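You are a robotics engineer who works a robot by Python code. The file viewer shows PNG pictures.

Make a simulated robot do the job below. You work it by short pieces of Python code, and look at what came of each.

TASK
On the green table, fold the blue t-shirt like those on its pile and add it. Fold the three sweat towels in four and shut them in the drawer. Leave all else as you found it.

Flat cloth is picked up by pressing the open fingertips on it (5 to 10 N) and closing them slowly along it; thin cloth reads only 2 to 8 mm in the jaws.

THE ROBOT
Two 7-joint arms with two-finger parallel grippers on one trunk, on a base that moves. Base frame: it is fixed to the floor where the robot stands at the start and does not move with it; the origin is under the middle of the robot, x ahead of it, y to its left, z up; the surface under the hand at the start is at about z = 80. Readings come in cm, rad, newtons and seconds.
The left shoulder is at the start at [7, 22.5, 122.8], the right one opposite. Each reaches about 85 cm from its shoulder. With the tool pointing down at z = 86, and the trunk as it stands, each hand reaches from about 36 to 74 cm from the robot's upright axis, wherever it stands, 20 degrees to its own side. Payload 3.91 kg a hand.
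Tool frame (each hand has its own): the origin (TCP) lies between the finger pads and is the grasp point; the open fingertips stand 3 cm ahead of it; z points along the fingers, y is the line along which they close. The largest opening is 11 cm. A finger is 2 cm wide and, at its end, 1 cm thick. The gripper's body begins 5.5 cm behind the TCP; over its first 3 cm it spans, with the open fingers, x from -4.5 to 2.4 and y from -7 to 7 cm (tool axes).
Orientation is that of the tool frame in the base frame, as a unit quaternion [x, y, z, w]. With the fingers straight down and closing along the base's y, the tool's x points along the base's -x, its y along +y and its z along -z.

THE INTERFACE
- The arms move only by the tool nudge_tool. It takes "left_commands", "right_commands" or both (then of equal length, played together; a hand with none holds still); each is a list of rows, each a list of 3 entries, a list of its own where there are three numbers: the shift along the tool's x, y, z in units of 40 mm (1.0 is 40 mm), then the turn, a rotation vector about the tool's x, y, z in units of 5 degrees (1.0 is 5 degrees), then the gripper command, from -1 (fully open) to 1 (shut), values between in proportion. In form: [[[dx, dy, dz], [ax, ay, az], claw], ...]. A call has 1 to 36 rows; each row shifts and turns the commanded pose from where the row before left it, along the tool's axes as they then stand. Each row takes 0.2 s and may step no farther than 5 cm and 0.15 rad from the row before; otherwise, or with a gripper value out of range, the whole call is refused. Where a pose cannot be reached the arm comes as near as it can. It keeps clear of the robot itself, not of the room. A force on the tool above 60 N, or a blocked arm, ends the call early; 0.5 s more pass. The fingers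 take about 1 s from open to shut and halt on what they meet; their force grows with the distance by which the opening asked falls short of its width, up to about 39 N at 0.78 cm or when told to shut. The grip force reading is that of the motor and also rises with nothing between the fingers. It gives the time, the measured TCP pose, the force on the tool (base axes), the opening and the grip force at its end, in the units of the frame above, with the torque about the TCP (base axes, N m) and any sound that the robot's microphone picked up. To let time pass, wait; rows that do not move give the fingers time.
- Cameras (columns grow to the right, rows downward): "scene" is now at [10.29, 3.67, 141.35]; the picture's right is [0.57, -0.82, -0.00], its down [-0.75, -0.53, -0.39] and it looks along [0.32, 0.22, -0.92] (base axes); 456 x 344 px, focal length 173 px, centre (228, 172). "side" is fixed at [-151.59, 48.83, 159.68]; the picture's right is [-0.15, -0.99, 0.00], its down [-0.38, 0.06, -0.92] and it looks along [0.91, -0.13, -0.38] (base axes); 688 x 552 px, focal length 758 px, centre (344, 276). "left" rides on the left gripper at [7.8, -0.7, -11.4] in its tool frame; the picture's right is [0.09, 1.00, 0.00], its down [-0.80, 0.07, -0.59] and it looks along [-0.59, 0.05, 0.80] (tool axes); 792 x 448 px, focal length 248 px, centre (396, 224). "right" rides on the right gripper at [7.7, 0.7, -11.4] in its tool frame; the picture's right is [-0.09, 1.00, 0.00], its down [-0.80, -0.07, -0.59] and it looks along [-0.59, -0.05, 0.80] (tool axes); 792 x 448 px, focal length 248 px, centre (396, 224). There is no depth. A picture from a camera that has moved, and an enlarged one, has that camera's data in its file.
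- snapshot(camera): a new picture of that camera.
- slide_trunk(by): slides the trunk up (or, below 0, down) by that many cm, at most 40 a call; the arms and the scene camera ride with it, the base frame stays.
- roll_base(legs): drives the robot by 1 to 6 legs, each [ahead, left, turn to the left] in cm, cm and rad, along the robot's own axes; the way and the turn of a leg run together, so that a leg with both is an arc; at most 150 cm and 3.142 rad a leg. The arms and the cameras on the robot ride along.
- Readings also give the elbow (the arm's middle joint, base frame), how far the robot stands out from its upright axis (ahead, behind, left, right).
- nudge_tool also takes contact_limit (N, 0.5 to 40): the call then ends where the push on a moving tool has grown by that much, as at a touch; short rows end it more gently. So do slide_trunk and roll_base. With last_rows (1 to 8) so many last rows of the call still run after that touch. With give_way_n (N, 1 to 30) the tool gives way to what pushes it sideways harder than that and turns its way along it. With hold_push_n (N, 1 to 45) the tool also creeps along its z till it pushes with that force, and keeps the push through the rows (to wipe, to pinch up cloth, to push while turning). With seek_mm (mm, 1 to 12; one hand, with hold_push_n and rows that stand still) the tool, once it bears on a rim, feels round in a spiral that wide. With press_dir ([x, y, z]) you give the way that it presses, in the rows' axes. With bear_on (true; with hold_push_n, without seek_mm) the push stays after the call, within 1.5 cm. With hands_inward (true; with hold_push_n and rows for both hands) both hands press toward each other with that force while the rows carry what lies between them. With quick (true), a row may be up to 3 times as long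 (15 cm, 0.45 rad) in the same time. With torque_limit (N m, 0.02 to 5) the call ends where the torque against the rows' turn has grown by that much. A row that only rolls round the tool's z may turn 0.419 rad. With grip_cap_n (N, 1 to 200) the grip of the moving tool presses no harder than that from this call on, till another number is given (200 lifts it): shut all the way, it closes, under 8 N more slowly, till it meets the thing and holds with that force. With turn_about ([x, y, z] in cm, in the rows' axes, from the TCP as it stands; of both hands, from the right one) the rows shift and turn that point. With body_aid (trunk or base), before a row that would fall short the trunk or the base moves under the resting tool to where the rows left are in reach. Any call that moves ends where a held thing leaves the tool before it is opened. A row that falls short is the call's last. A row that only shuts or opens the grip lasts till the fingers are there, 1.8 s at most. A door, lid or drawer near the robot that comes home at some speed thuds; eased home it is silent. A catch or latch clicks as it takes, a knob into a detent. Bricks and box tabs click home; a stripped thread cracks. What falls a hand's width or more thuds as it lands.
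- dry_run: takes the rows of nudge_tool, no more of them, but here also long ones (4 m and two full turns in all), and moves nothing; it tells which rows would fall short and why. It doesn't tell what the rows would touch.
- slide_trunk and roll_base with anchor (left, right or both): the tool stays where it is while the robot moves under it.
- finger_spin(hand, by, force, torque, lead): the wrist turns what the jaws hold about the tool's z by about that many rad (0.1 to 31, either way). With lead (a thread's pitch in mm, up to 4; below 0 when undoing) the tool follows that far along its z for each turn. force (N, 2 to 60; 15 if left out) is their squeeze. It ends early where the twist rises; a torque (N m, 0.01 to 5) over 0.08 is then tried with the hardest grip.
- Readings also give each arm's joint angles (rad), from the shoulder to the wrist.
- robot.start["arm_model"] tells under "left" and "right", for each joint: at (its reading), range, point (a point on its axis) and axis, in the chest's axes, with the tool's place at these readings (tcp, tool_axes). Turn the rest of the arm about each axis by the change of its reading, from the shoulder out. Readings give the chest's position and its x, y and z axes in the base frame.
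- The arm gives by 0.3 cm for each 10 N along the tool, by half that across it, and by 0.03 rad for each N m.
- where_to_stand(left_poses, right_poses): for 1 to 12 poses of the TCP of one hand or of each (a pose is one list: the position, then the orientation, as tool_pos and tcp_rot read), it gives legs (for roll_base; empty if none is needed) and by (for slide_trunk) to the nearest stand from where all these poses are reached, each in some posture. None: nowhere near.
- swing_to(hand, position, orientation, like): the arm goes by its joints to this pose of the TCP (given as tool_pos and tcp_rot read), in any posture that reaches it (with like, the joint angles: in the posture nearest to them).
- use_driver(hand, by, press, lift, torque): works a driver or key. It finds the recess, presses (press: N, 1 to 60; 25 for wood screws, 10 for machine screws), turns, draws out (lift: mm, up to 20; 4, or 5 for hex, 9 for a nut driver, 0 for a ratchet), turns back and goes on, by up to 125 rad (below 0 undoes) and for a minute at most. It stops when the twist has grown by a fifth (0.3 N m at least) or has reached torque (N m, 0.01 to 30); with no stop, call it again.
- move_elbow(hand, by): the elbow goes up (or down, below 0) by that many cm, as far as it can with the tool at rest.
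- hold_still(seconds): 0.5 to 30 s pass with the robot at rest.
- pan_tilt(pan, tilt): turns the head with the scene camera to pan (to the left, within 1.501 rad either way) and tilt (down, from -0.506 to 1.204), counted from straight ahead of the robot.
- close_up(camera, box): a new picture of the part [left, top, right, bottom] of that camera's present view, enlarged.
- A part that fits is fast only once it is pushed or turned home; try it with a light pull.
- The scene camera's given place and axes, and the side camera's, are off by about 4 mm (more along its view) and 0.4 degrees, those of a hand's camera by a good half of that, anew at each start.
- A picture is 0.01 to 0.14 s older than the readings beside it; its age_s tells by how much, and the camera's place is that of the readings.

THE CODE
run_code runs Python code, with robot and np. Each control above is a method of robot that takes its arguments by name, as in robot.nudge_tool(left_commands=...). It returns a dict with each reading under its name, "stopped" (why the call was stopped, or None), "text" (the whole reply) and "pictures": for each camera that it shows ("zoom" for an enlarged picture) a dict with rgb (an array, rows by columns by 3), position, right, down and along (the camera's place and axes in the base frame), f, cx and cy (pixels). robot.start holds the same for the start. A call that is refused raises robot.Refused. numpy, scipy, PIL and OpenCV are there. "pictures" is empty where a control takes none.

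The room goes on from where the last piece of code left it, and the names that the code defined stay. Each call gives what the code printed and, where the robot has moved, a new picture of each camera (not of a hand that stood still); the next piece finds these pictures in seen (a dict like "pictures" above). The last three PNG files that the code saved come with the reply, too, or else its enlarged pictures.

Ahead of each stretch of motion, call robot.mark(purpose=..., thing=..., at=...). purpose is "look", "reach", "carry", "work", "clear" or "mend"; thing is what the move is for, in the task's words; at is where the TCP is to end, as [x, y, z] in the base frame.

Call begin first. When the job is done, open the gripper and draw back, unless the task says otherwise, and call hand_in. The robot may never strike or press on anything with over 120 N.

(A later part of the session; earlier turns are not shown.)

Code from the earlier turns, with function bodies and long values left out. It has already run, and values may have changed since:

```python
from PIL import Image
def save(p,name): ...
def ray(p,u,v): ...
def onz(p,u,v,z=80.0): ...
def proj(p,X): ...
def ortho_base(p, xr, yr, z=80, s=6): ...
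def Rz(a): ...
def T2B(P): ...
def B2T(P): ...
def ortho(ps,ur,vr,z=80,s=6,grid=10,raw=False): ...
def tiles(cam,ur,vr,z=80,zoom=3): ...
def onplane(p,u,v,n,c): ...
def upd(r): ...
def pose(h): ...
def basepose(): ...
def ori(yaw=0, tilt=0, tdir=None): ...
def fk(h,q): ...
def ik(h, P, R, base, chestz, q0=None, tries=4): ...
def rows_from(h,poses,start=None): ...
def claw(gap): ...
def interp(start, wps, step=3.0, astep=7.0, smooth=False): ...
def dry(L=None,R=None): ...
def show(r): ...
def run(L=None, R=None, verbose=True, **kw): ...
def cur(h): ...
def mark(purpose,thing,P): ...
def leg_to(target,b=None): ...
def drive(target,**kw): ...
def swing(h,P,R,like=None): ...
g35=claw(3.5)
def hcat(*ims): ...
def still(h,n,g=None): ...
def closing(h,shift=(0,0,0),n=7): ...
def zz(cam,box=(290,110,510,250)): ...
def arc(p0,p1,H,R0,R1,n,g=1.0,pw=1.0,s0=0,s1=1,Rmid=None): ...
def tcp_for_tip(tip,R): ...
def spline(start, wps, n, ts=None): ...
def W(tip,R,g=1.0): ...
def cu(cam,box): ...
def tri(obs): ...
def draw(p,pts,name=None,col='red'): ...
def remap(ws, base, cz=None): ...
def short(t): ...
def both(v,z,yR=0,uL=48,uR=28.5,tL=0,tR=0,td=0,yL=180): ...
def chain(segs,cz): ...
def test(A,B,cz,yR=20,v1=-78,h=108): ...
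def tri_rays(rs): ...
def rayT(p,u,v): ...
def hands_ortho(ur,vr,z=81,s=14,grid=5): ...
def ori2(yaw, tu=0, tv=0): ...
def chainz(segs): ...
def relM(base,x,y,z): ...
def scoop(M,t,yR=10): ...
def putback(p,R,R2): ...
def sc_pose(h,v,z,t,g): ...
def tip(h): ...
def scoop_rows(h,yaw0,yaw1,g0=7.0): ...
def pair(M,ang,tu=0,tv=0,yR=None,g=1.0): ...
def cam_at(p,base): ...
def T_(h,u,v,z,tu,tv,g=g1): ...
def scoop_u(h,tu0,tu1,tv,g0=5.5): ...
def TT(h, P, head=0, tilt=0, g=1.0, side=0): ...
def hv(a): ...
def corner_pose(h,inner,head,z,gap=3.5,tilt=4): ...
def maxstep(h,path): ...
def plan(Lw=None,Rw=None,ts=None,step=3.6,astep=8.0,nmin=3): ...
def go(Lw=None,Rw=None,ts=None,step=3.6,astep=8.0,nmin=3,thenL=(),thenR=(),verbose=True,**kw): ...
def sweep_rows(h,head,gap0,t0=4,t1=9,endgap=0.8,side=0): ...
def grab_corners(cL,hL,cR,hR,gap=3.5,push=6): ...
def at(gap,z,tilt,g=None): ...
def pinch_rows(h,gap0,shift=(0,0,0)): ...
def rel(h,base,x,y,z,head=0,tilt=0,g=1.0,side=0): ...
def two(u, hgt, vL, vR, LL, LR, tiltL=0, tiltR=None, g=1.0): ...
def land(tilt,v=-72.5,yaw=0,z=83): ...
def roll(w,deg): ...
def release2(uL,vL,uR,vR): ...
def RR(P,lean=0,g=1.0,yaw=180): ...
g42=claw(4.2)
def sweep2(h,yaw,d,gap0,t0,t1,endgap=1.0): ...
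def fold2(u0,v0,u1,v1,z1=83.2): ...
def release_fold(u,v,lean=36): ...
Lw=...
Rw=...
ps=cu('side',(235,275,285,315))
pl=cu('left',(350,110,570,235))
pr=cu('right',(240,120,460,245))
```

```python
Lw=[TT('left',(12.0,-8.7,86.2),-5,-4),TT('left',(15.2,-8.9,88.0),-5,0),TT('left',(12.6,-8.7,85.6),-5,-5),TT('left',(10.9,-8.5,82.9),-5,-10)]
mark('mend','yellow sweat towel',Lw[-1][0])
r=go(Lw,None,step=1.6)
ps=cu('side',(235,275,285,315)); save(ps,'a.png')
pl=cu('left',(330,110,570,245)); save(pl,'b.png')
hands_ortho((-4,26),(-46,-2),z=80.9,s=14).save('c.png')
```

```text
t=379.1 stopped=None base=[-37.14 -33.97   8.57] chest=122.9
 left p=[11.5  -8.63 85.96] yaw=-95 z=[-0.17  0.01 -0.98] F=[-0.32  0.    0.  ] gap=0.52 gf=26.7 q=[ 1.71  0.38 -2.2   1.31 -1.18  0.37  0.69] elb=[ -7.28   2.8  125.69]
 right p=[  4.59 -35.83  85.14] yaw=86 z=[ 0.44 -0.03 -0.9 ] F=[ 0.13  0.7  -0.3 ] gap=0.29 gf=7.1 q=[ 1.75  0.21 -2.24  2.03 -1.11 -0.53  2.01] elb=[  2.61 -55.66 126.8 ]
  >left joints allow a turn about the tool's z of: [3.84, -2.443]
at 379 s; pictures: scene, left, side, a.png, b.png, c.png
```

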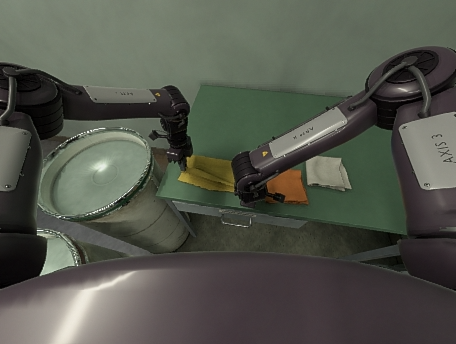

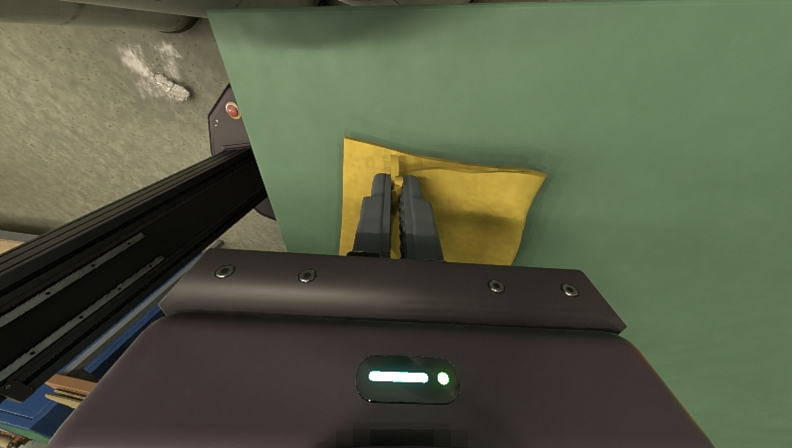

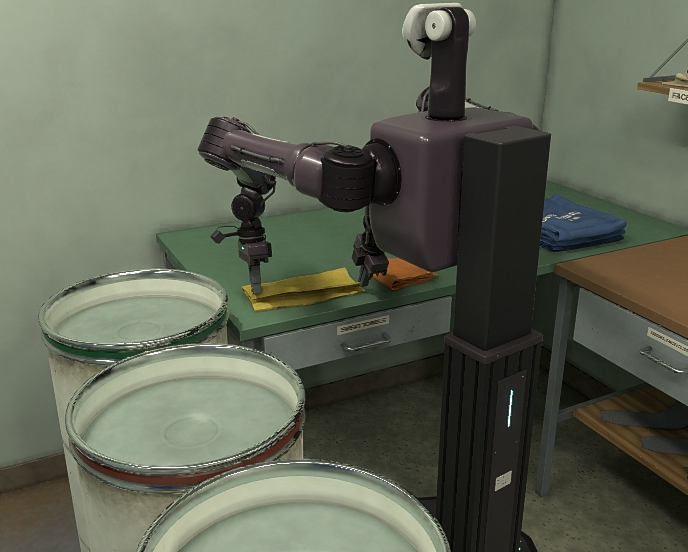

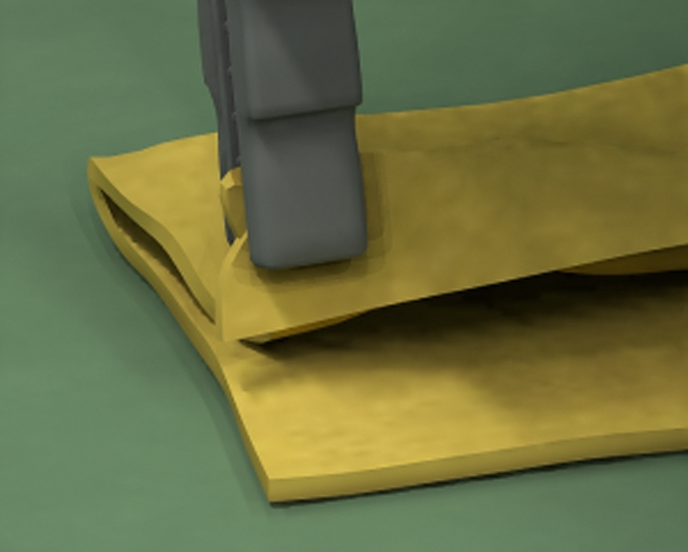

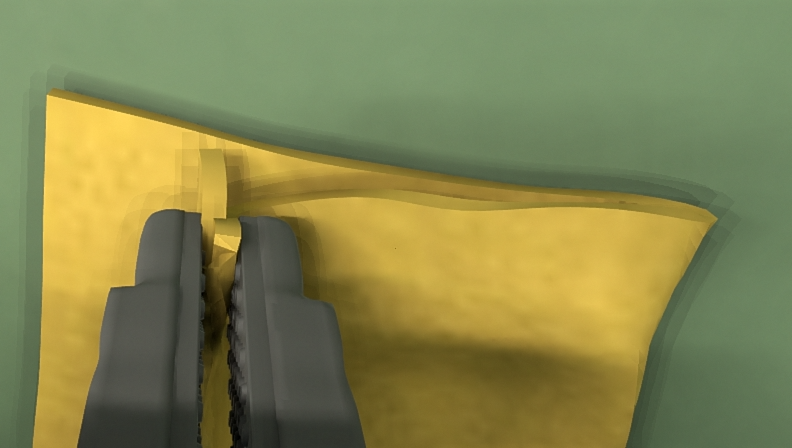

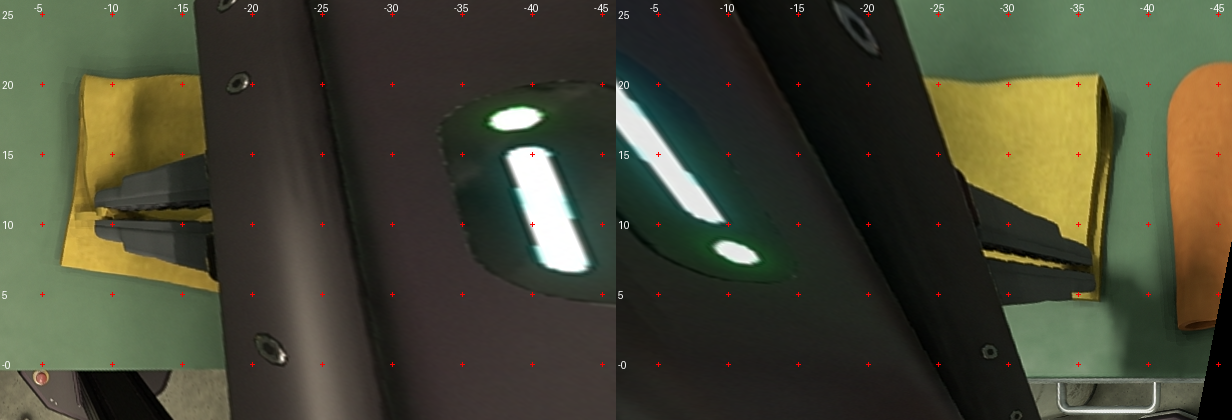

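```python
_,Rp=release2(5.0,-8.5,5.4,-36.1)
Lp=interp(cur('left'),[TT('left',(11.1,-8.5,82.5),-5,-9)+(2,)])
for du,z,t,gp in [(0,82.5,-8,1.2),(0,82.5,-6,2.2),(-.2,82.55,-3,3.2),(-.5,82.7,0,3.5),(-.8,83.2,2,3.5),(-1.0,84.5,3,3.5)]:
    Lp.append(TT('left',(11.1+du,-8.5,z),-5,t,claw(gp)))
b=basepose()
for S3b in [(-35,-34,22),(-35,-34,26),(-33,-34,26)]:
    hov=remap([RR((13.3,-9.3,86),-6,g42)],S3b)[0]
    Lw=[TT('left',(8,-6.5,91),-3,2,g35),rel('left',b,37,32,101,0,0,g35)]
    Rw=[TT('right',(6.5,-34,89),20,10,g35),hov]
    L2=spline(Lp[-1],Lw,12,[0,1,3]); R2=spline(Rp[-1],Rw,12,[0,1,3.3])
    fold=[RR((13.3,-9,80.4),-7),RR((13.3,-10.5,80.4),-17),RR((13,-15,89),-5),RR((13,-22,92),10),RR((12.5,-30,88),28),RR((12.5,-33,82),38),RR((12.5,-38,86),30)]
    print(S3b,maxstep('left',Lp+L2),maxstep('right',Rp+R2),short(dry(L=Lp+L2+[L2[-1]]*7,R=Rp+R2+remap(fold,S3b))['text'])[:200])
```

```text
(-35, -34, 22) (np.float64(3.0325363645008525), np.float64(3.0000000000000004)) (np.float64(2.7967432709496736), np.float64(7.007899486479479)) right hand would fall short: row 21, 22, 23 (row 21: the arm would meet the robot's body; short by 1.9 cm and 0.0 rad)
(-35, -34, 26) (np.float64(3.0325363645008525), np.float64(3.0000000000000004)) (np.float64(2.346796679273329), np.float64(6.550665606624129)) right hand would fall short: row 22 (row 22: joint 2 at its end; short by 0.6 cm and 0.105 rad)
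(-33, -34, 26) (np.float64(3.0325363645008525), np.float64(3.0000000000000004)) (np.float64(2.214808679015478), np.float64(6.550665606624129)) right hand would fall short: row 22 (row 22: the arm would meet the robot's body; short by 0.4 cm and 0.07 rad)
at 379 s; pictures: scene, side
```

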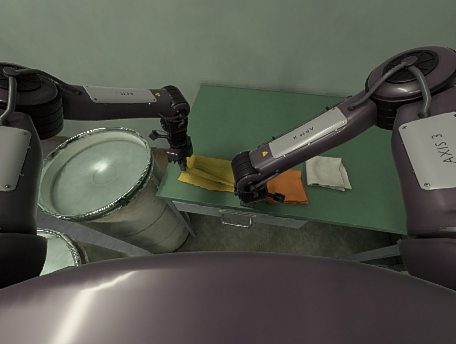

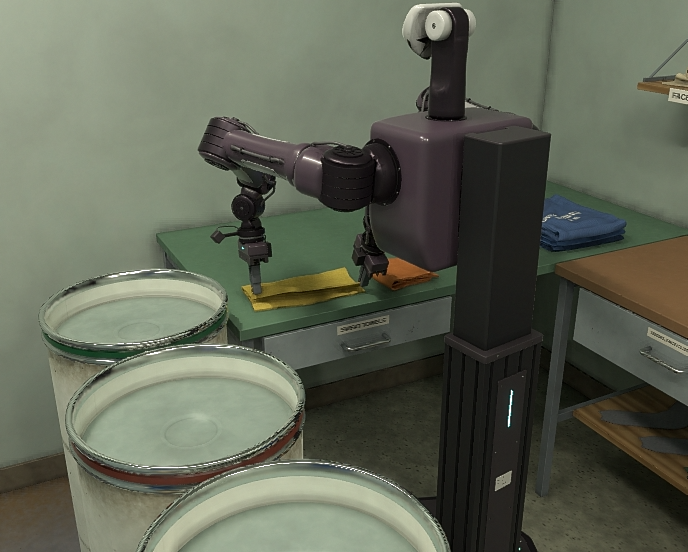

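```python
for S3b in [(-31,-34,30),(-31,-34,34),(-28,-34,34)]:
    hov=remap([RR((13.3,-9.3,86),-6,g42)],S3b)[0]
    Lw=[TT('left',(8,-6.5,91),-3,2,g35),rel('left',b,38,27,101,0,0,g35)]
    Rw=[TT('right',(6.5,-36,89),20,10,g35),hov]
    L2=spline(Lp[-1],Lw,11,[0,1,3]); R2=spline(Rp[-1],Rw,11,[0,1,3.0])
    fold=[RR((13.3,-9,80.4),-7),RR((13.3,-10.5,80.4),-17),RR((13,-15,89),-5),RR((13,-22,92),10),RR((12.5,-30,88),28),RR((12.5,-33,82),38),RR((12.5,-38,86),30)]
    print(S3b,hov[0],maxstep('left',Lp+L2),maxstep('right',Rp+R2),short(dry(L=Lp+L2+[L2[-1]]*7,R=Rp+R2+remap(fold,S3b))['text'])[:200])
```

```text
(-31, -34, 30) [ 13.24 -26.86  88.98] (np.float64(2.5493680774855605), np.float64(3.0000000000000004)) (np.float64(2.557379896476723), np.float64(6.952911451386048)) every row is in reach
(-31, -34, 34) [ 13.61 -30.4   88.98] (np.float64(2.5493680774855605), np.float64(3.0000000000000004)) (np.float64(2.1427588548757965), np.float64(6.439013033713751)) every row is in reach
(-28, -34, 34) [ 10.9  -29.11  88.98] (np.float64(2.5493680774855605), np.float64(3.0000000000000004)) (np.float64(2.178810942219409), np.float64(6.439013033713751)) every row is in reach
at 379 s; pictures: scene, side
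```

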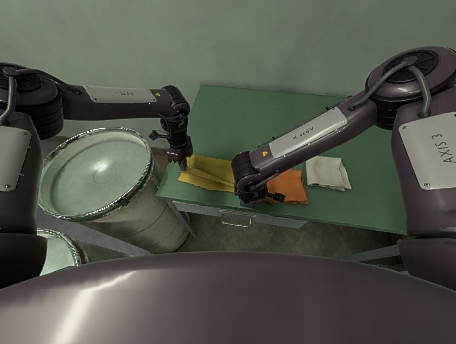

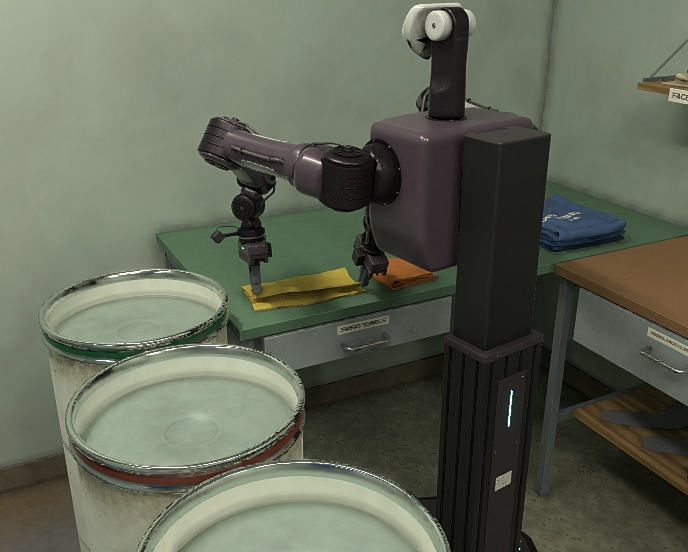

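```python
S3b=(-31,-34,31)
hov=remap([RR((13.3,-9.3,86),-6,g42)],S3b)[0]
Lw=[TT('left',(8.5,-6.5,91),-3,2,g35),rel('left',b,38,27,101,0,0,g35)]
Rw=[TT('right',(6.5,-35,89),20,10,g35),hov]
L2=spline(Lp[-1],Lw,11,[0,1,3]); R2=spline(Rp[-1],Rw,11,[0,1,3.0])
t=dry(L=Lp+L2,R=Rp+R2)['text']; assert 'every row' in t,t
mark('work','yellow sweat towel',Lp[1][0])
run(L=Lp[:6],R=Rp[:6],verbose=False)
hcat(zz('left'),Image.fromarray(cu('side',(235,275,285,315))['rgb'])).save('c.png')
mark('reach','yellow sweat towel',(13.3,-9,89))
run(L=Lp[6:]+L2,R=Rp[6:]+R2,verbose=False)
r=drive(S3b)
ps=tiles('scene',(0,24),(-40,-2),zoom=3)
pr=robot.snapshot(camera='right')['pictures']['right']
hcat(ortho(pr,(-2,26),(-42,0),s=16,grid=5,z=80.6),ortho(ps,(-2,26),(-42,0),s=16,grid=5,z=80.6)).save('a.png')
save(cu('side',(230,255,330,330)),'b.png')
```

```text
t=386.5 stopped=None base=[-31.01 -34.36  31.15] chest=123.0
 left p=[-12.52   8.84 103.97] yaw=-59 z=[-0.01  0.   -1.  ] F=[-0.7  -0.19  0.  ] gap=3.52 gf=0.0 q=[ 2.41  1.07 -2.25  2.21 -1.42  0.34  1.03] elb=[-40.25  16.51 133.53]
 right p=[13.3  -8.73 88.79] yaw=180 z=[-0.   -0.11 -0.99] F=[-0.   -0.32  0.2 ] gap=4.19 gf=0.0 q=[ 1.82 -0.05 -2.25  1.29 -1.06  0.45  0.32] elb=[ 10.11 -32.12 128.99]
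at 387 s; pictures: scene, right, left, side, c.png, a.png, b.png
```

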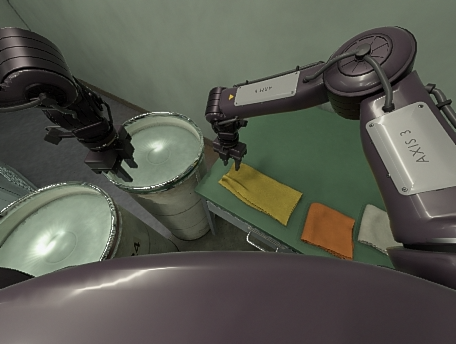

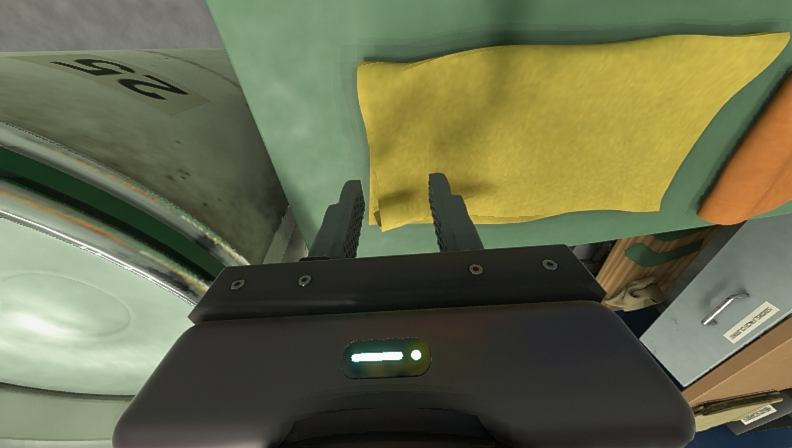

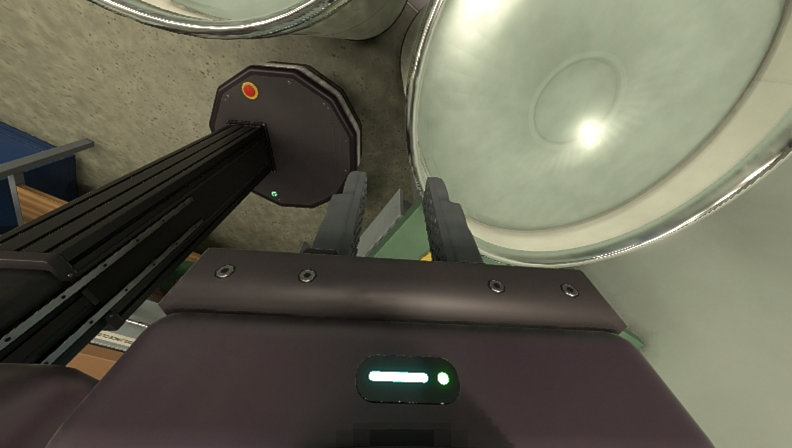

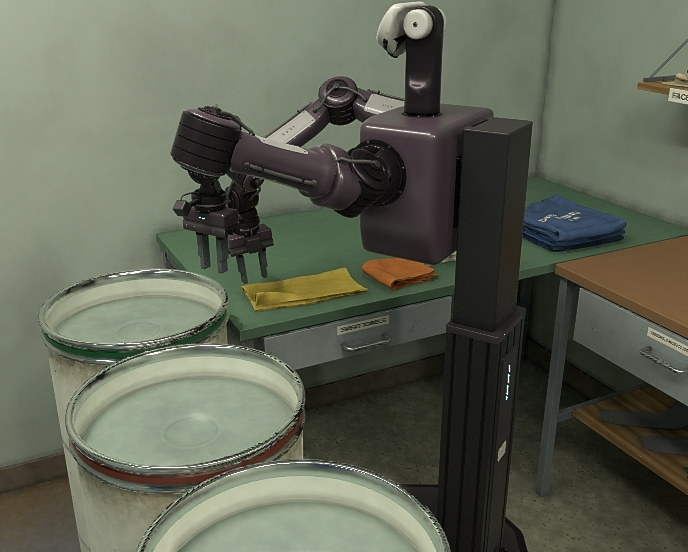

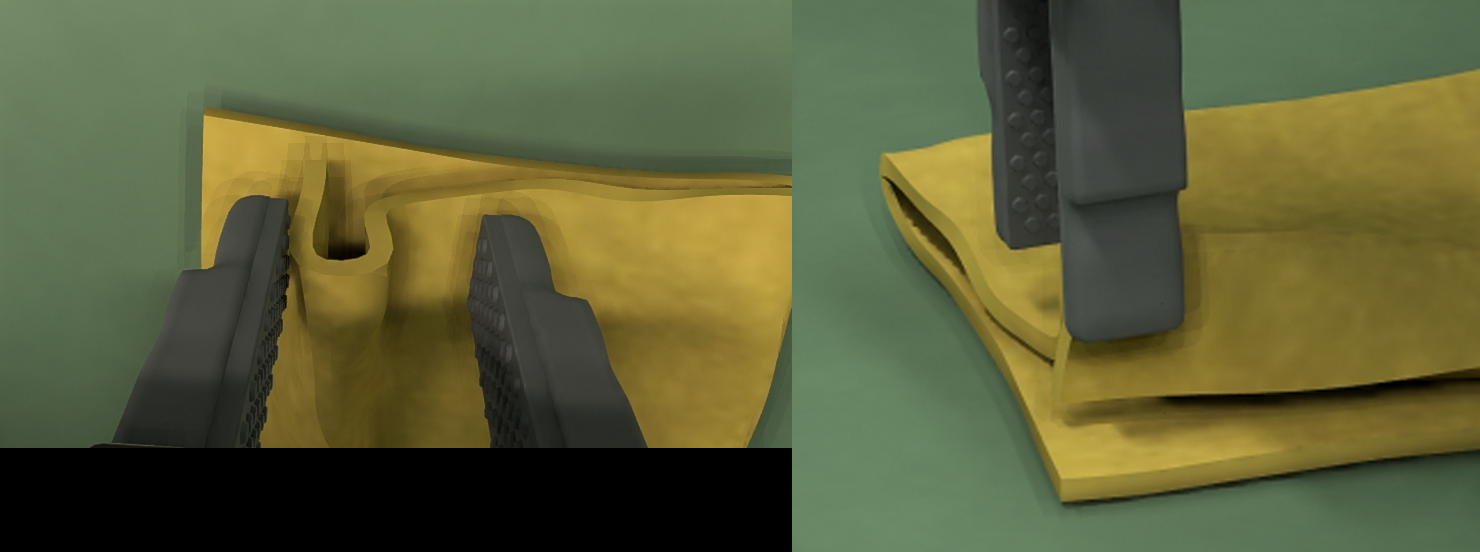

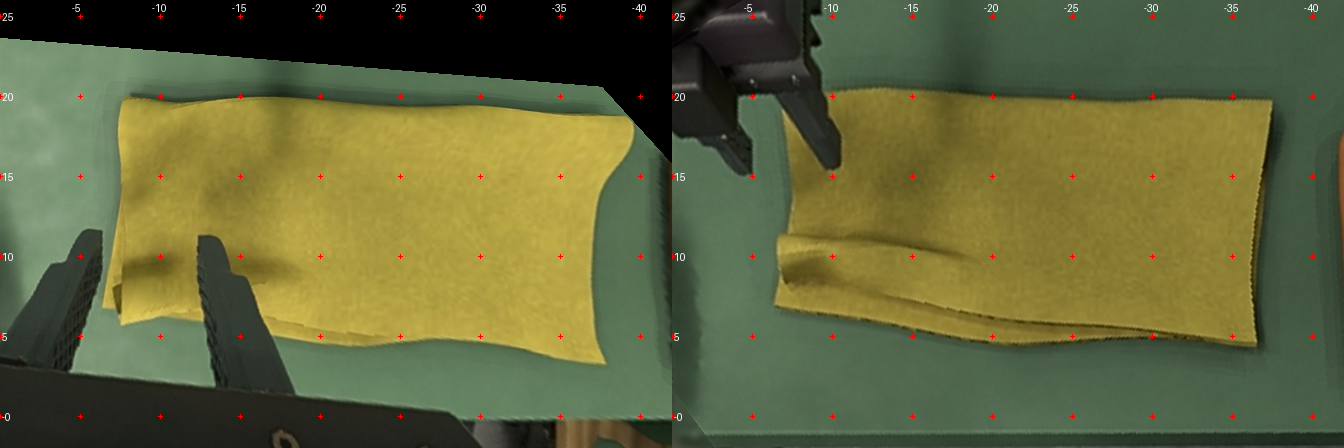

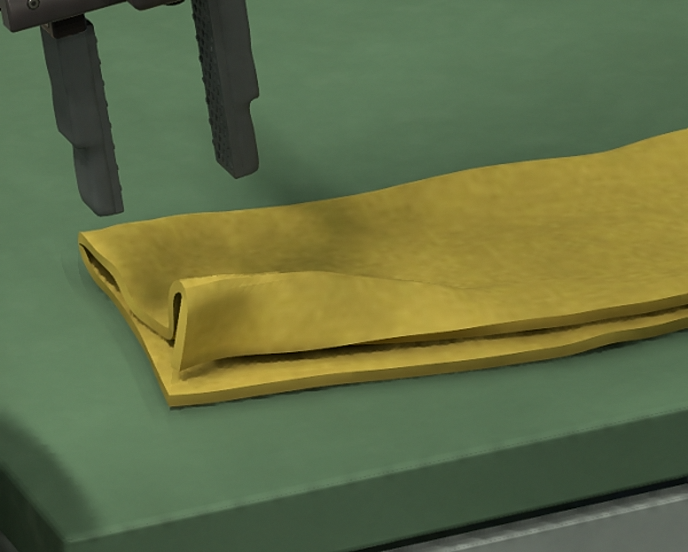

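```python
gap=4.2
mark('reach','yellow sweat towel',(13.5,-8.9,83.4))
Rp=interp(cur('right'),[RR((13.5,-7.05-gap/2,80.9),-7,claw(gap))+(4,)])
run(R=Rp,verbose=False)
r=run(R=still('right',4),hold_push_n=6,verbose=False)
print(tip('right'),r['right_ft_force'])
a=zz('right'); b_=Image.fromarray(cu('side',(230,270,290,320))['rgb'])
sw=sweep2('right',180,-90,gap,7,17); t=dry(R=sw)['text']; print(t)
if r['right_ft_force'][2]>2 and tip('right')[2]<80.6 and 'every row' in t:
    r=run(R=sw,hold_push_n=6)
print(tip('right'))
hcat(a,b_).save('a.png')
hcat(zz('right'),Image.fromarray(cu('side',(230,270,290,320))['rgb'])).save('b.png')
```

```text
[13.28 -9.15 80.33] [0.6, -0.7, 4.9]
every row is in reach
t=391.1 stopped=None base=[-31.   -34.36  31.15] chest=123.1
 left p=[-12.47   8.88 104.01] yaw=-59 z=[-0.01  0.   -1.  ] F=[ 0.51 -0.07  0.3 ] gap=3.52 gf=0.0 q=[ 2.41  1.07 -2.25  2.21 -1.42  0.34  1.03] elb=[-39.95  16.64 134.  ]
 right p=[13.45 -9.84 83.18] yaw=-180 z=[ 0.01 -0.29 -0.96] F=[-0.31  0.63  6.2 ] gap=0.82 gf=38.8 q=[ 1.61 -0.24 -2.35  0.93 -1.24  0.53  0.13] elb=[  6.65 -27.42 122.77]
  >right joints allow a turn about the tool's z of: [2.967, -3.316]
[ 13.47 -10.72  80.31]
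at 391 s; pictures: scene, right, side, a.png, b.png
```

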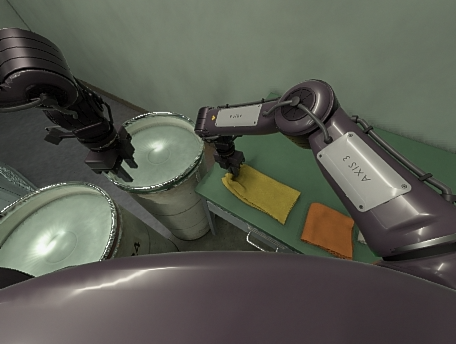

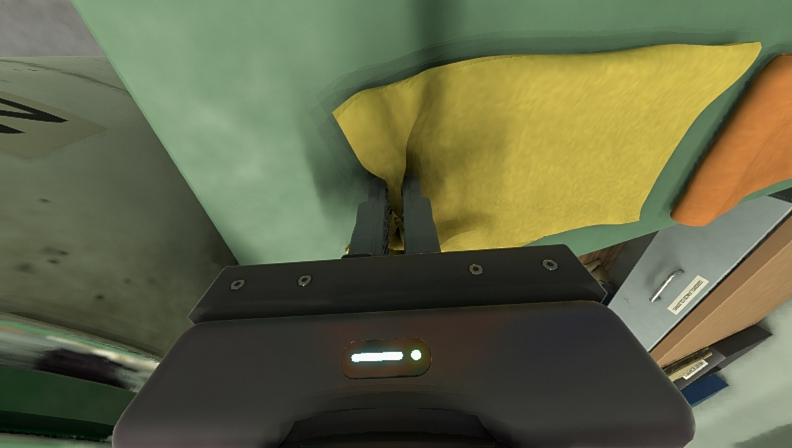

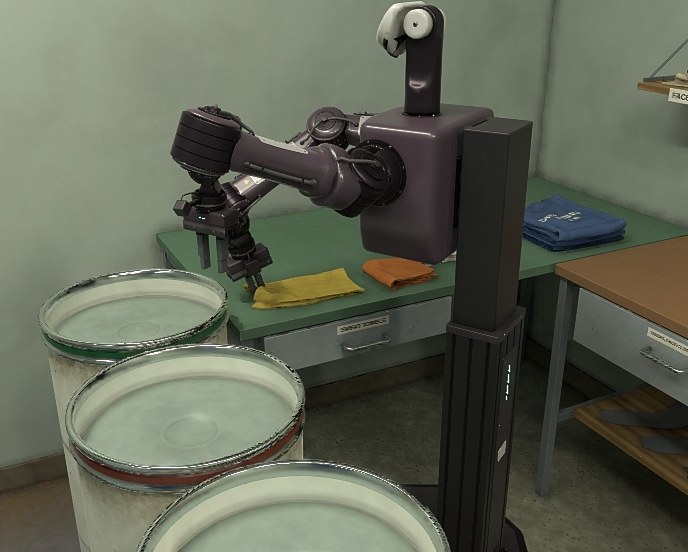

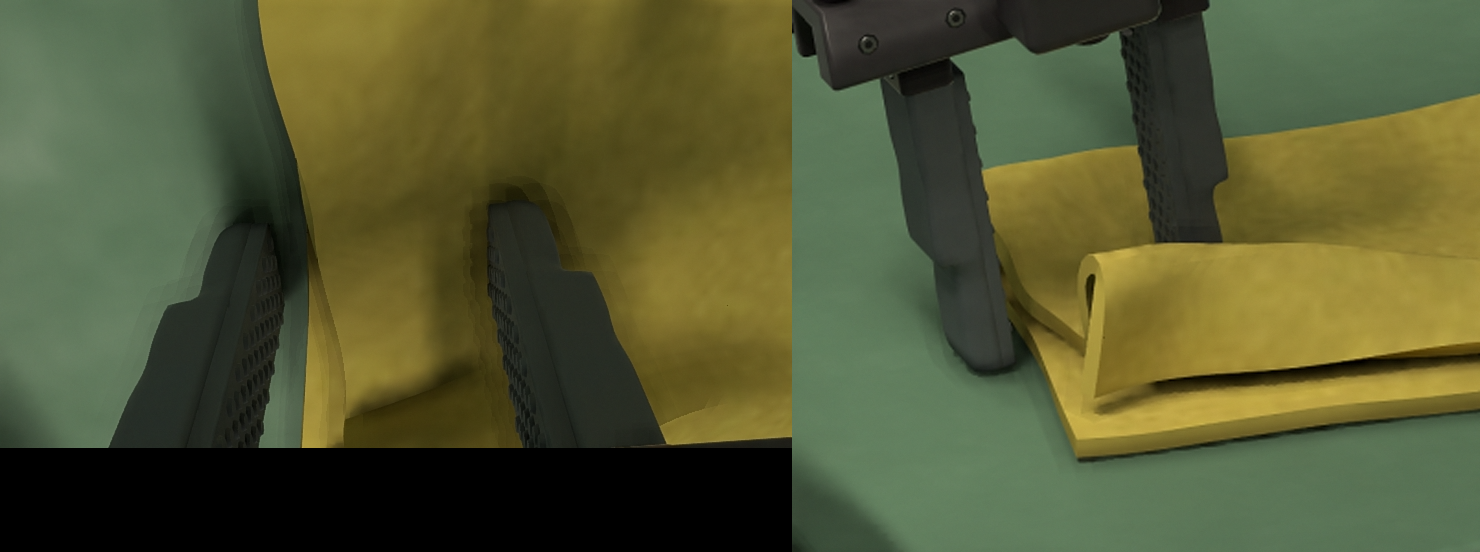

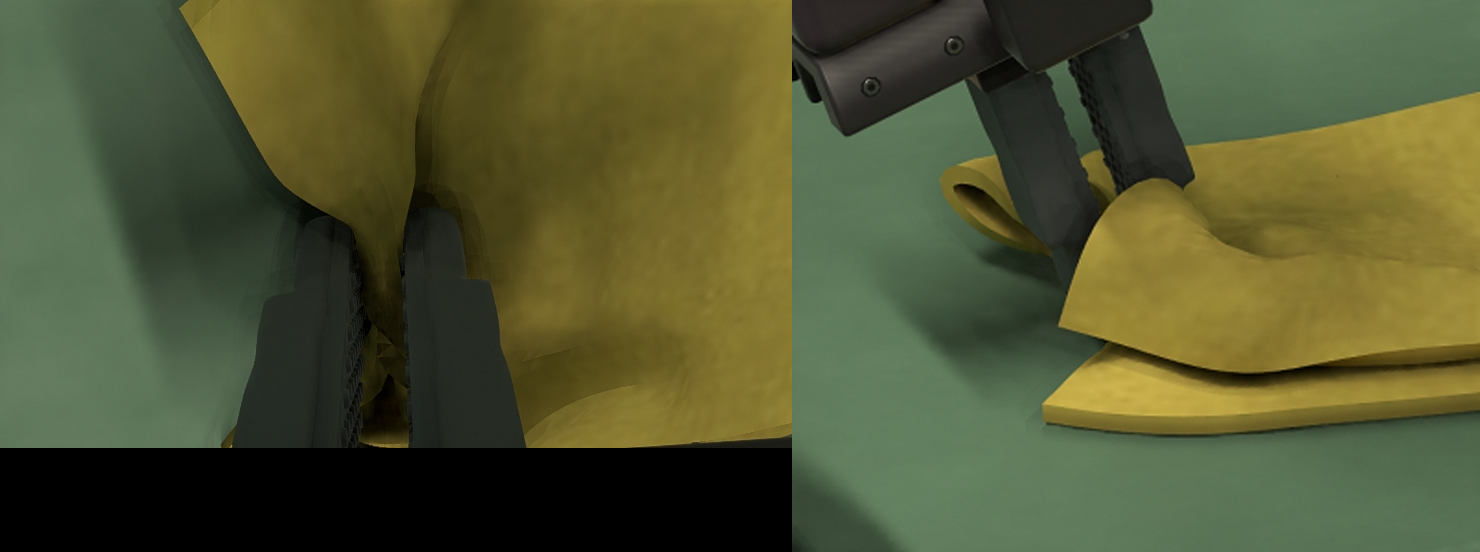

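```python
ws=fold2(13.45,-10.7,13.0,-33.0)
ws[-1]=roll(ws[-1],6)
mark('work','yellow sweat towel',ws[-1][0])
r=go(None,ws,step=2.2)
pr=robot.snapshot(camera='right')['pictures']['right']
ps=tiles('scene',(0,24),(-42,-16),zoom=4)
hcat(ortho(pr,(-2,26),(-44,-14),s=18,grid=5,z=80.7),ortho(ps,(-2,26),(-44,-14),s=18,grid=5,z=80.7)).save('a.png')
save(cu('side',(280,240,380,315)),'b.png')
```

```text
t=394.7 stopped=None base=[-31.   -34.36  31.15] chest=122.9
 left p=[-12.42   8.71 103.91] yaw=-59 z=[-0.01  0.   -1.  ] F=[-1.23  0.1   0.3 ] gap=3.52 gf=0.0 q=[ 2.4   1.07 -2.26  2.21 -1.42  0.34  1.02] elb=[-40.26  16.55 133.76]
 right p=[ 12.86 -34.94  85.67] yaw=-177 z=[-0.    0.59 -0.81] F=[ 0.29  0.22 -0.6 ] gap=0.72 gf=35.2 q=[ 1.59  1.52 -2.23  2.18 -0.47 -0.02 -0.65] elb=[  4.55 -74.04 121.86]
  >right joints allow a turn about the tool's z of: [3.491, -2.269]
at 395 s; pictures: scene, right, side, a.png, b.png
```

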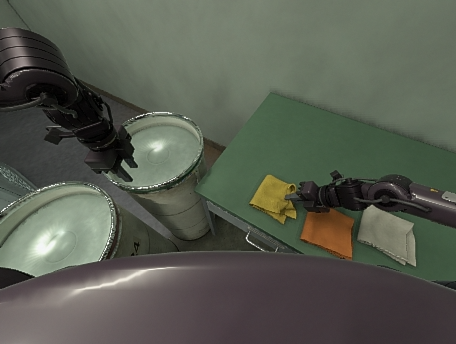

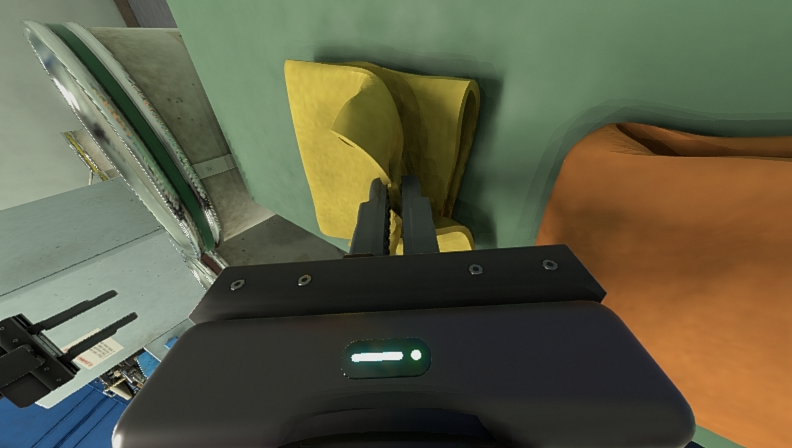

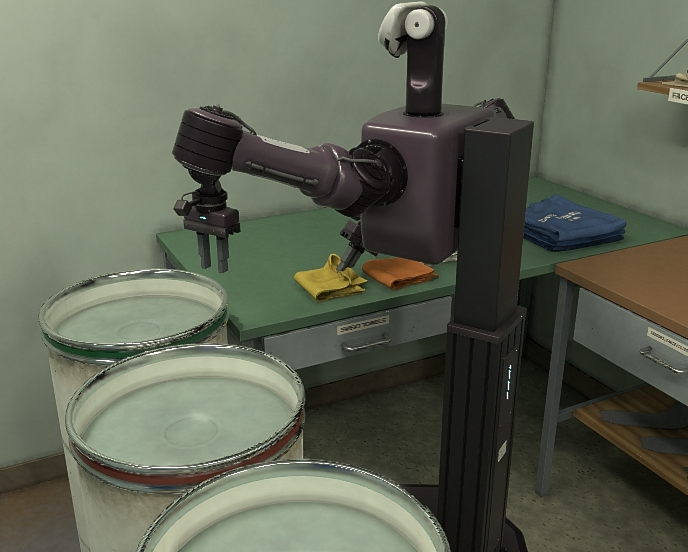

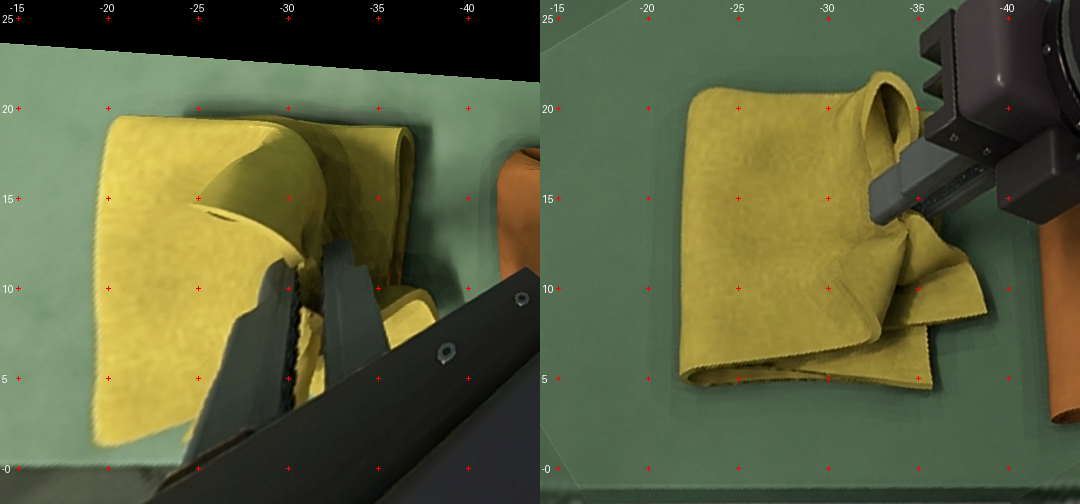

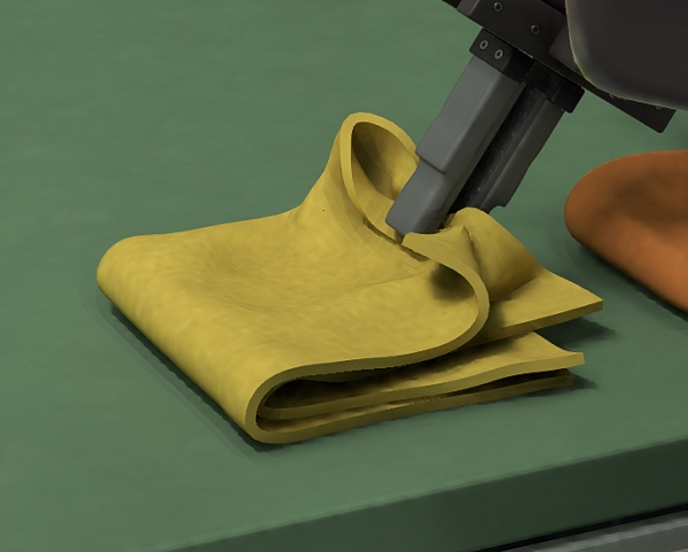

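```python
mark('clear','yellow sweat towel',(10,-40,97))
u,v=12.8,-32.3
Rp=interp(cur('right'),[roll(RR((u,v,82.2),36),-2)+(2,)])
for gp,dv,z in [(1.4,0,82.2),(2.4,-0.2,82.45),(3.3,-0.5,82.8),(3.5,-1.1,83.2),(3.5,-2.2,83.8),(3.5,-3.6,84.8)]:
    Rp.append(roll(RR((u,v+dv,z),35,claw(gp)),-2))
Rp+=spline(Rp[-1],[RR((12.5,-37.8,88),27,g35,176),RR((11,-37,95),8,g35,160)],6)
print(maxstep('right',Rp)); t=dry(R=Rp)['text']; assert 'every row' in t,t
r=run(R=Rp)
pr=robot.snapshot(camera='right')['pictures']['right']
ps=tiles('scene',(0,24),(-42,-16),zoom=4)
hcat(ortho(pr,(-2,26),(-44,-14),s=18,grid=5,z=81.3),ortho(ps,(-2,26),(-44,-14),s=18,grid=5,z=81.3)).save('a.png')
save(cu('side',(280,240,380,315)),'b.png')
```

```text
(np.float64(2.348431953847957), np.float64(5.798190476575341))
t=398.7 stopped=None base=[-31.   -34.36  31.15] chest=122.9
 left p=[-12.42   8.71 103.94] yaw=-59 z=[-0.01  0.   -1.  ] F=[-0.07 -0.82  0.5 ] gap=3.52 gf=0.1 q=[ 2.41  1.07 -2.25  2.21 -1.42  0.34  1.02] elb=[-40.26  16.55 133.76]
 right p=[ 10.9  -37.31  97.72] yaw=160 z=[ 0.    0.13 -0.99] F=[-0.13  0.25  0.2 ] gap=3.45 gf=0.0 q=[ 1.84  1.31 -1.81  2.39 -1.4   0.05  0.39] elb=[  9.17 -69.38 124.85]
  >right joints allow a turn about the tool's z of: [2.618, -3.316]
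at 399 s; pictures: scene, right, side, a.png, b.png
```

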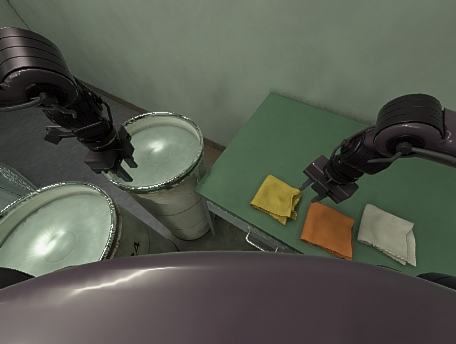

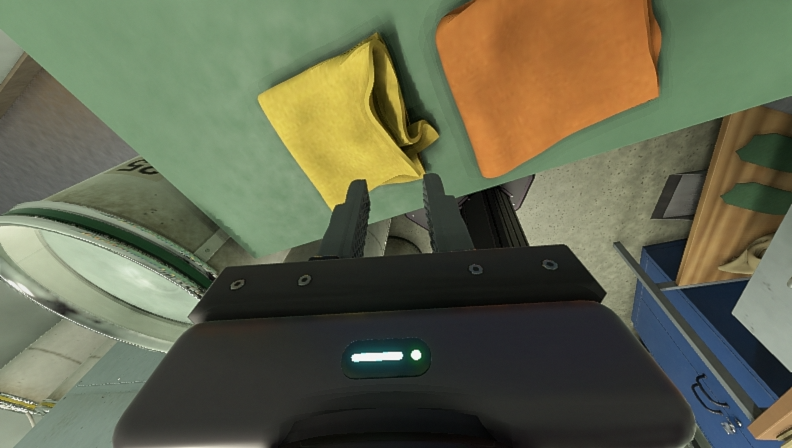

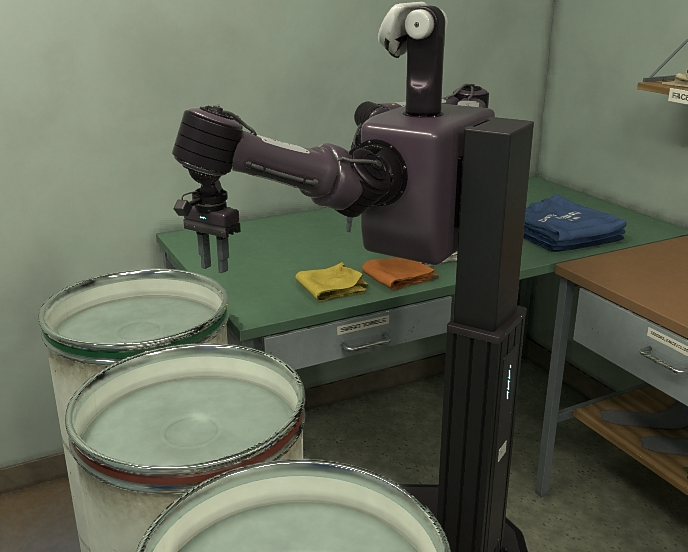

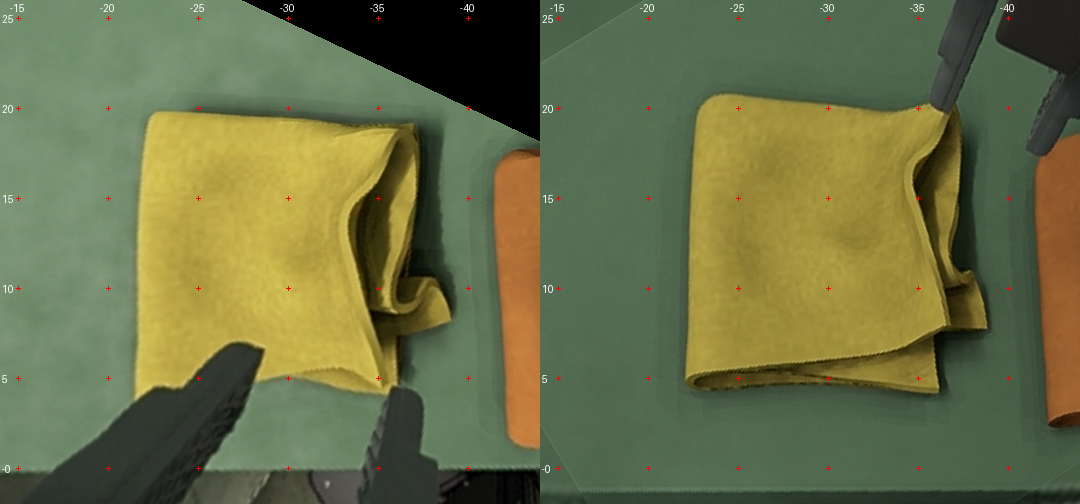

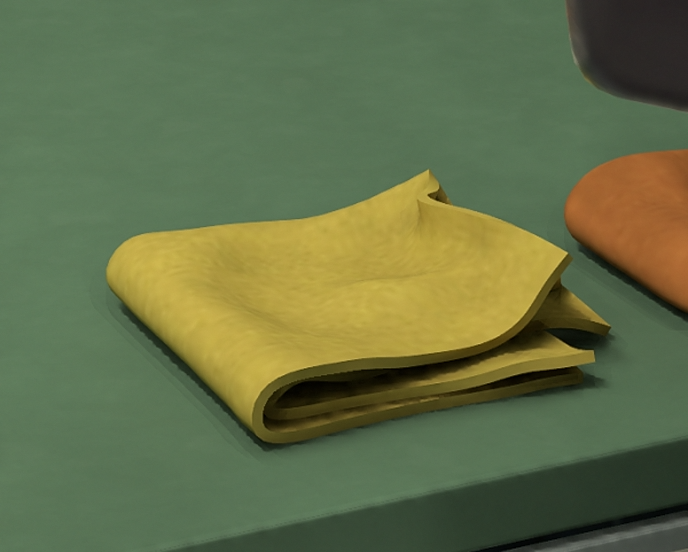

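```python
ps=cu('side',(325,315,405,375)); save(ps,'a.png')
pc=cu('scene',(228,218,298,268)); save(pc,'b.png')
pw=cu('side',(245,270,465,400)); save(pw,'c.png')
```

```text
at 399 s; pictures: a.png, b.png, c.png
```

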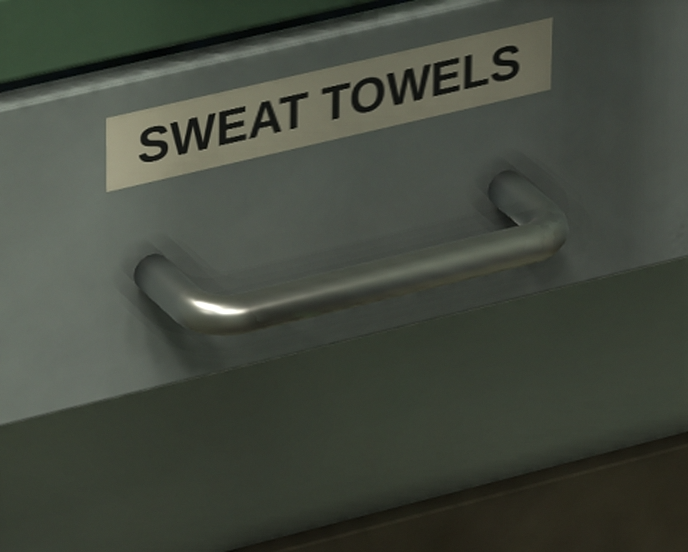

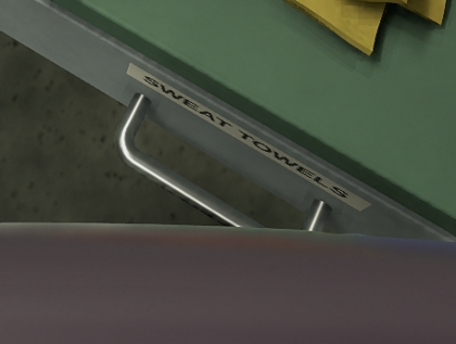

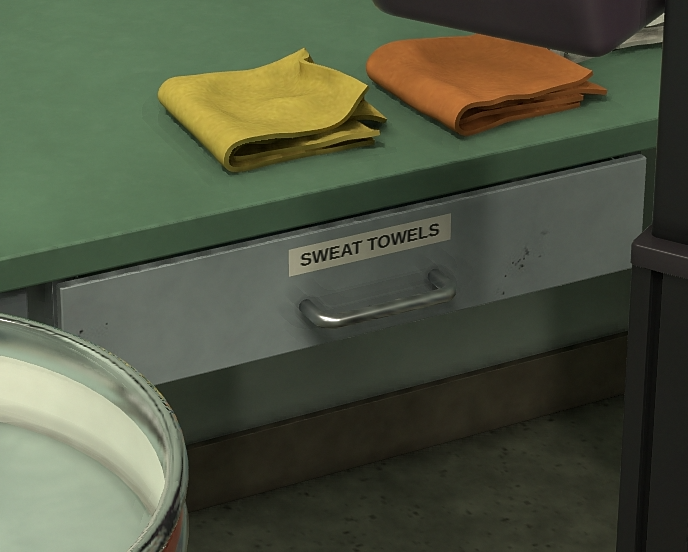

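```python
print('postL',tri([(ps,152,272),(pc,141,97)]))
print('postR',tri([(ps,506,187),(pc,323,204)]))
print('bendL',tri([(ps,208,314),(pc,128,152)]))
def onu(p,x,y,u):
    o,d=ray(p,x,y); o=B2T(o); d=B2T(np.array(d)+T2B(np.zeros(3))); return o+d*(u-o[0])/d[0]
for n,x,y in [('TL',60,288),('TR',644,156),('bot',300,349),('botR',632,270),('tabletop',300,181),('table under',300,213)]: print(n,onu(pw,x,y,-1.0))
for S4 in [(-44,-43,0),(-46,-43,0)]:
  for th0,th1 in [(55,55),(50,30),(45,15)]:
    seq=[TT('left',(-12,-32,84),0,30,g35)]+[W(np.array([-4.8-d,-32,69.4])+1.6*ori(-90,th0+(th1-th0)*d/26,0).apply([0,0,1]),ori(-90,th0+(th1-th0)*d/26,0),1.0) for d in (0,6,12,18,22,26)]
    w=remap(seq,S4)
    print(S4,th0,th1,short(dry(L=w)['text'])[:200])
```

```text
postL (array([ -1.02, -26.34,  69.73]), [0.01, 0.01])
postR (array([ -0.87, -38.49,  69.65]), [0.05, 0.05])
bendL (array([ -4.16, -26.91,  69.64]), [0.31, 0.31])
TL [-1.   -5.32 76.29]
TR [ -1.   -58.94  76.38]
bot [ -1.   -25.83  65.88]
botR [ -1.   -58.39  65.57]
tabletop [ -1.   -25.86  80.96]
table under [ -1.   -25.86  78.16]
(-44, -43, 0) 55 55 left hand would fall short: row 2, 3, 7 (row 2: joint 3 at its end; short by 3.8 cm and 0.087 rad; no clear posture reaches the last pose from here; it does with the base -7.1 cm ahead and 7.1 to the 
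(-44, -43, 0) 50 30 left hand would fall short: row 2, 3 (row 2: joint 3 at its end; short by 3.2 cm and 0.07 rad)
(-44, -43, 0) 45 15 every row is in reach
(-46, -43, 0) 55 55 left hand would fall short: row 2, 3, 7 (row 2: joint 3 at its end; short by 4.6 cm and 0.105 rad; the last pose is in reach with the trunk moved by 5.0 cm)
(-46, -43, 0) 50 30 left hand would fall short: row 6 (row 6: joint 3, 5 at its end; short by 4.2 cm and 0.052 rad)
(-46, -43, 0) 45 15 every row is in reach
at 399 s; pictures: scene, side
```

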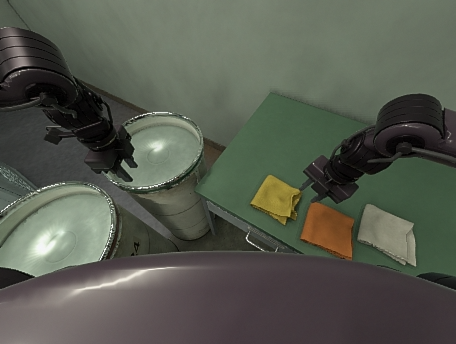

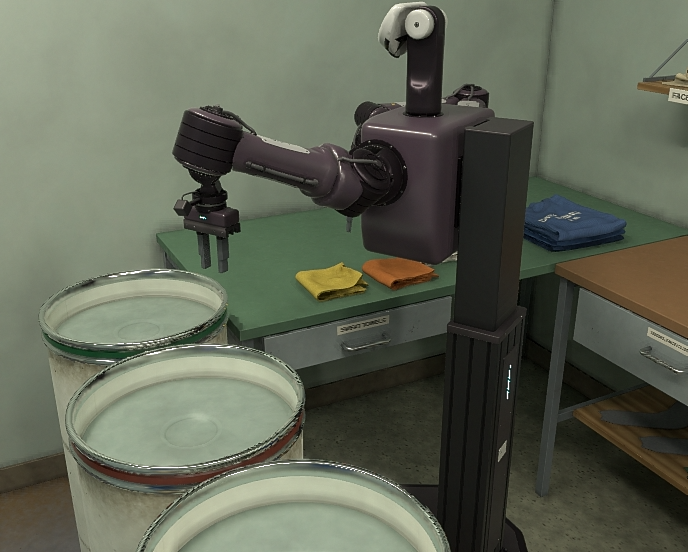

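```python
def HP(d,th,g=1.0,back=0,bar=(-4.7,-32.3,69.5)):
    R=ori(-90,th,0); return W(np.array(bar)-[d,0,0]+(1.5-back)*R.apply([0,0,1]),R,g)
def LLp(P,lean=0,g=1.0,yaw=180): return W(P,ori2(yaw,0,lean),g)
for S4 in [(-45,-42,0),(-47,-42,0)]:
  for th0,th1 in [(38,38),(38,28)]:
    seq=[TT('left',(-12,-32,84),0,30,g35)]+[HP(d,th0+(th1-th0)*d/30) for d in (0,6,12,18,22,26,30)]
    print(S4,th0,th1,short(dry(L=remap(seq,S4))['text'])[:200])
  seq=[RR((15,-60,92),-3),RR((20,-60,80.5),-7),RR((20,-61.5,80.5),-15),RR((10,-60,100),0),RR((-11,-55,88),0),RR((-11,-40,68),-25)]
  print('R',short(dry(R=remap(seq,S4))['text'])[:200])
  seq=[LLp((5,-22,92),-3,yaw=220),LLp((12,-24,80.5),-7),LLp((12,-25,80.5),-15),LLp((5,-25,100),0),LLp((-11,-25,88),0),LLp((-11,-11,68),-25),LLp((0,-30,92),-3),LLp((10.5,-44.5,80.5),-15)]
  print('L',short(dry(L=remap(seq,S4))['text'])[:200])
```

```text
(-45, -42, 0) 38 38 left hand would fall short: row 8 (row 8: the arm would meet the robot's body; short by 0.4 cm and 0.0 rad; no clear posture reaches the last pose from here; it does with the base -7.1 cm ahead and 7.
(-45, -42, 0) 38 28 every row is in reach
R right hand would fall short: row 3, 6 (row 3: joint 3 at its end; short by 0.6 cm and 0.07 rad)
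L every row is in reach
(-47, -42, 0) 38 38 every row is in reach
(-47, -42, 0) 38 28 every row is in reach
R right hand would fall short: row 2, 3, 6 (row 2: joint 3 at its end; short by 2.4 cm and 0.017 rad; the last pose is in reach with the trunk moved by -5.0 cm)
L every row is in reach
at 399 s; pictures: scene, side
```

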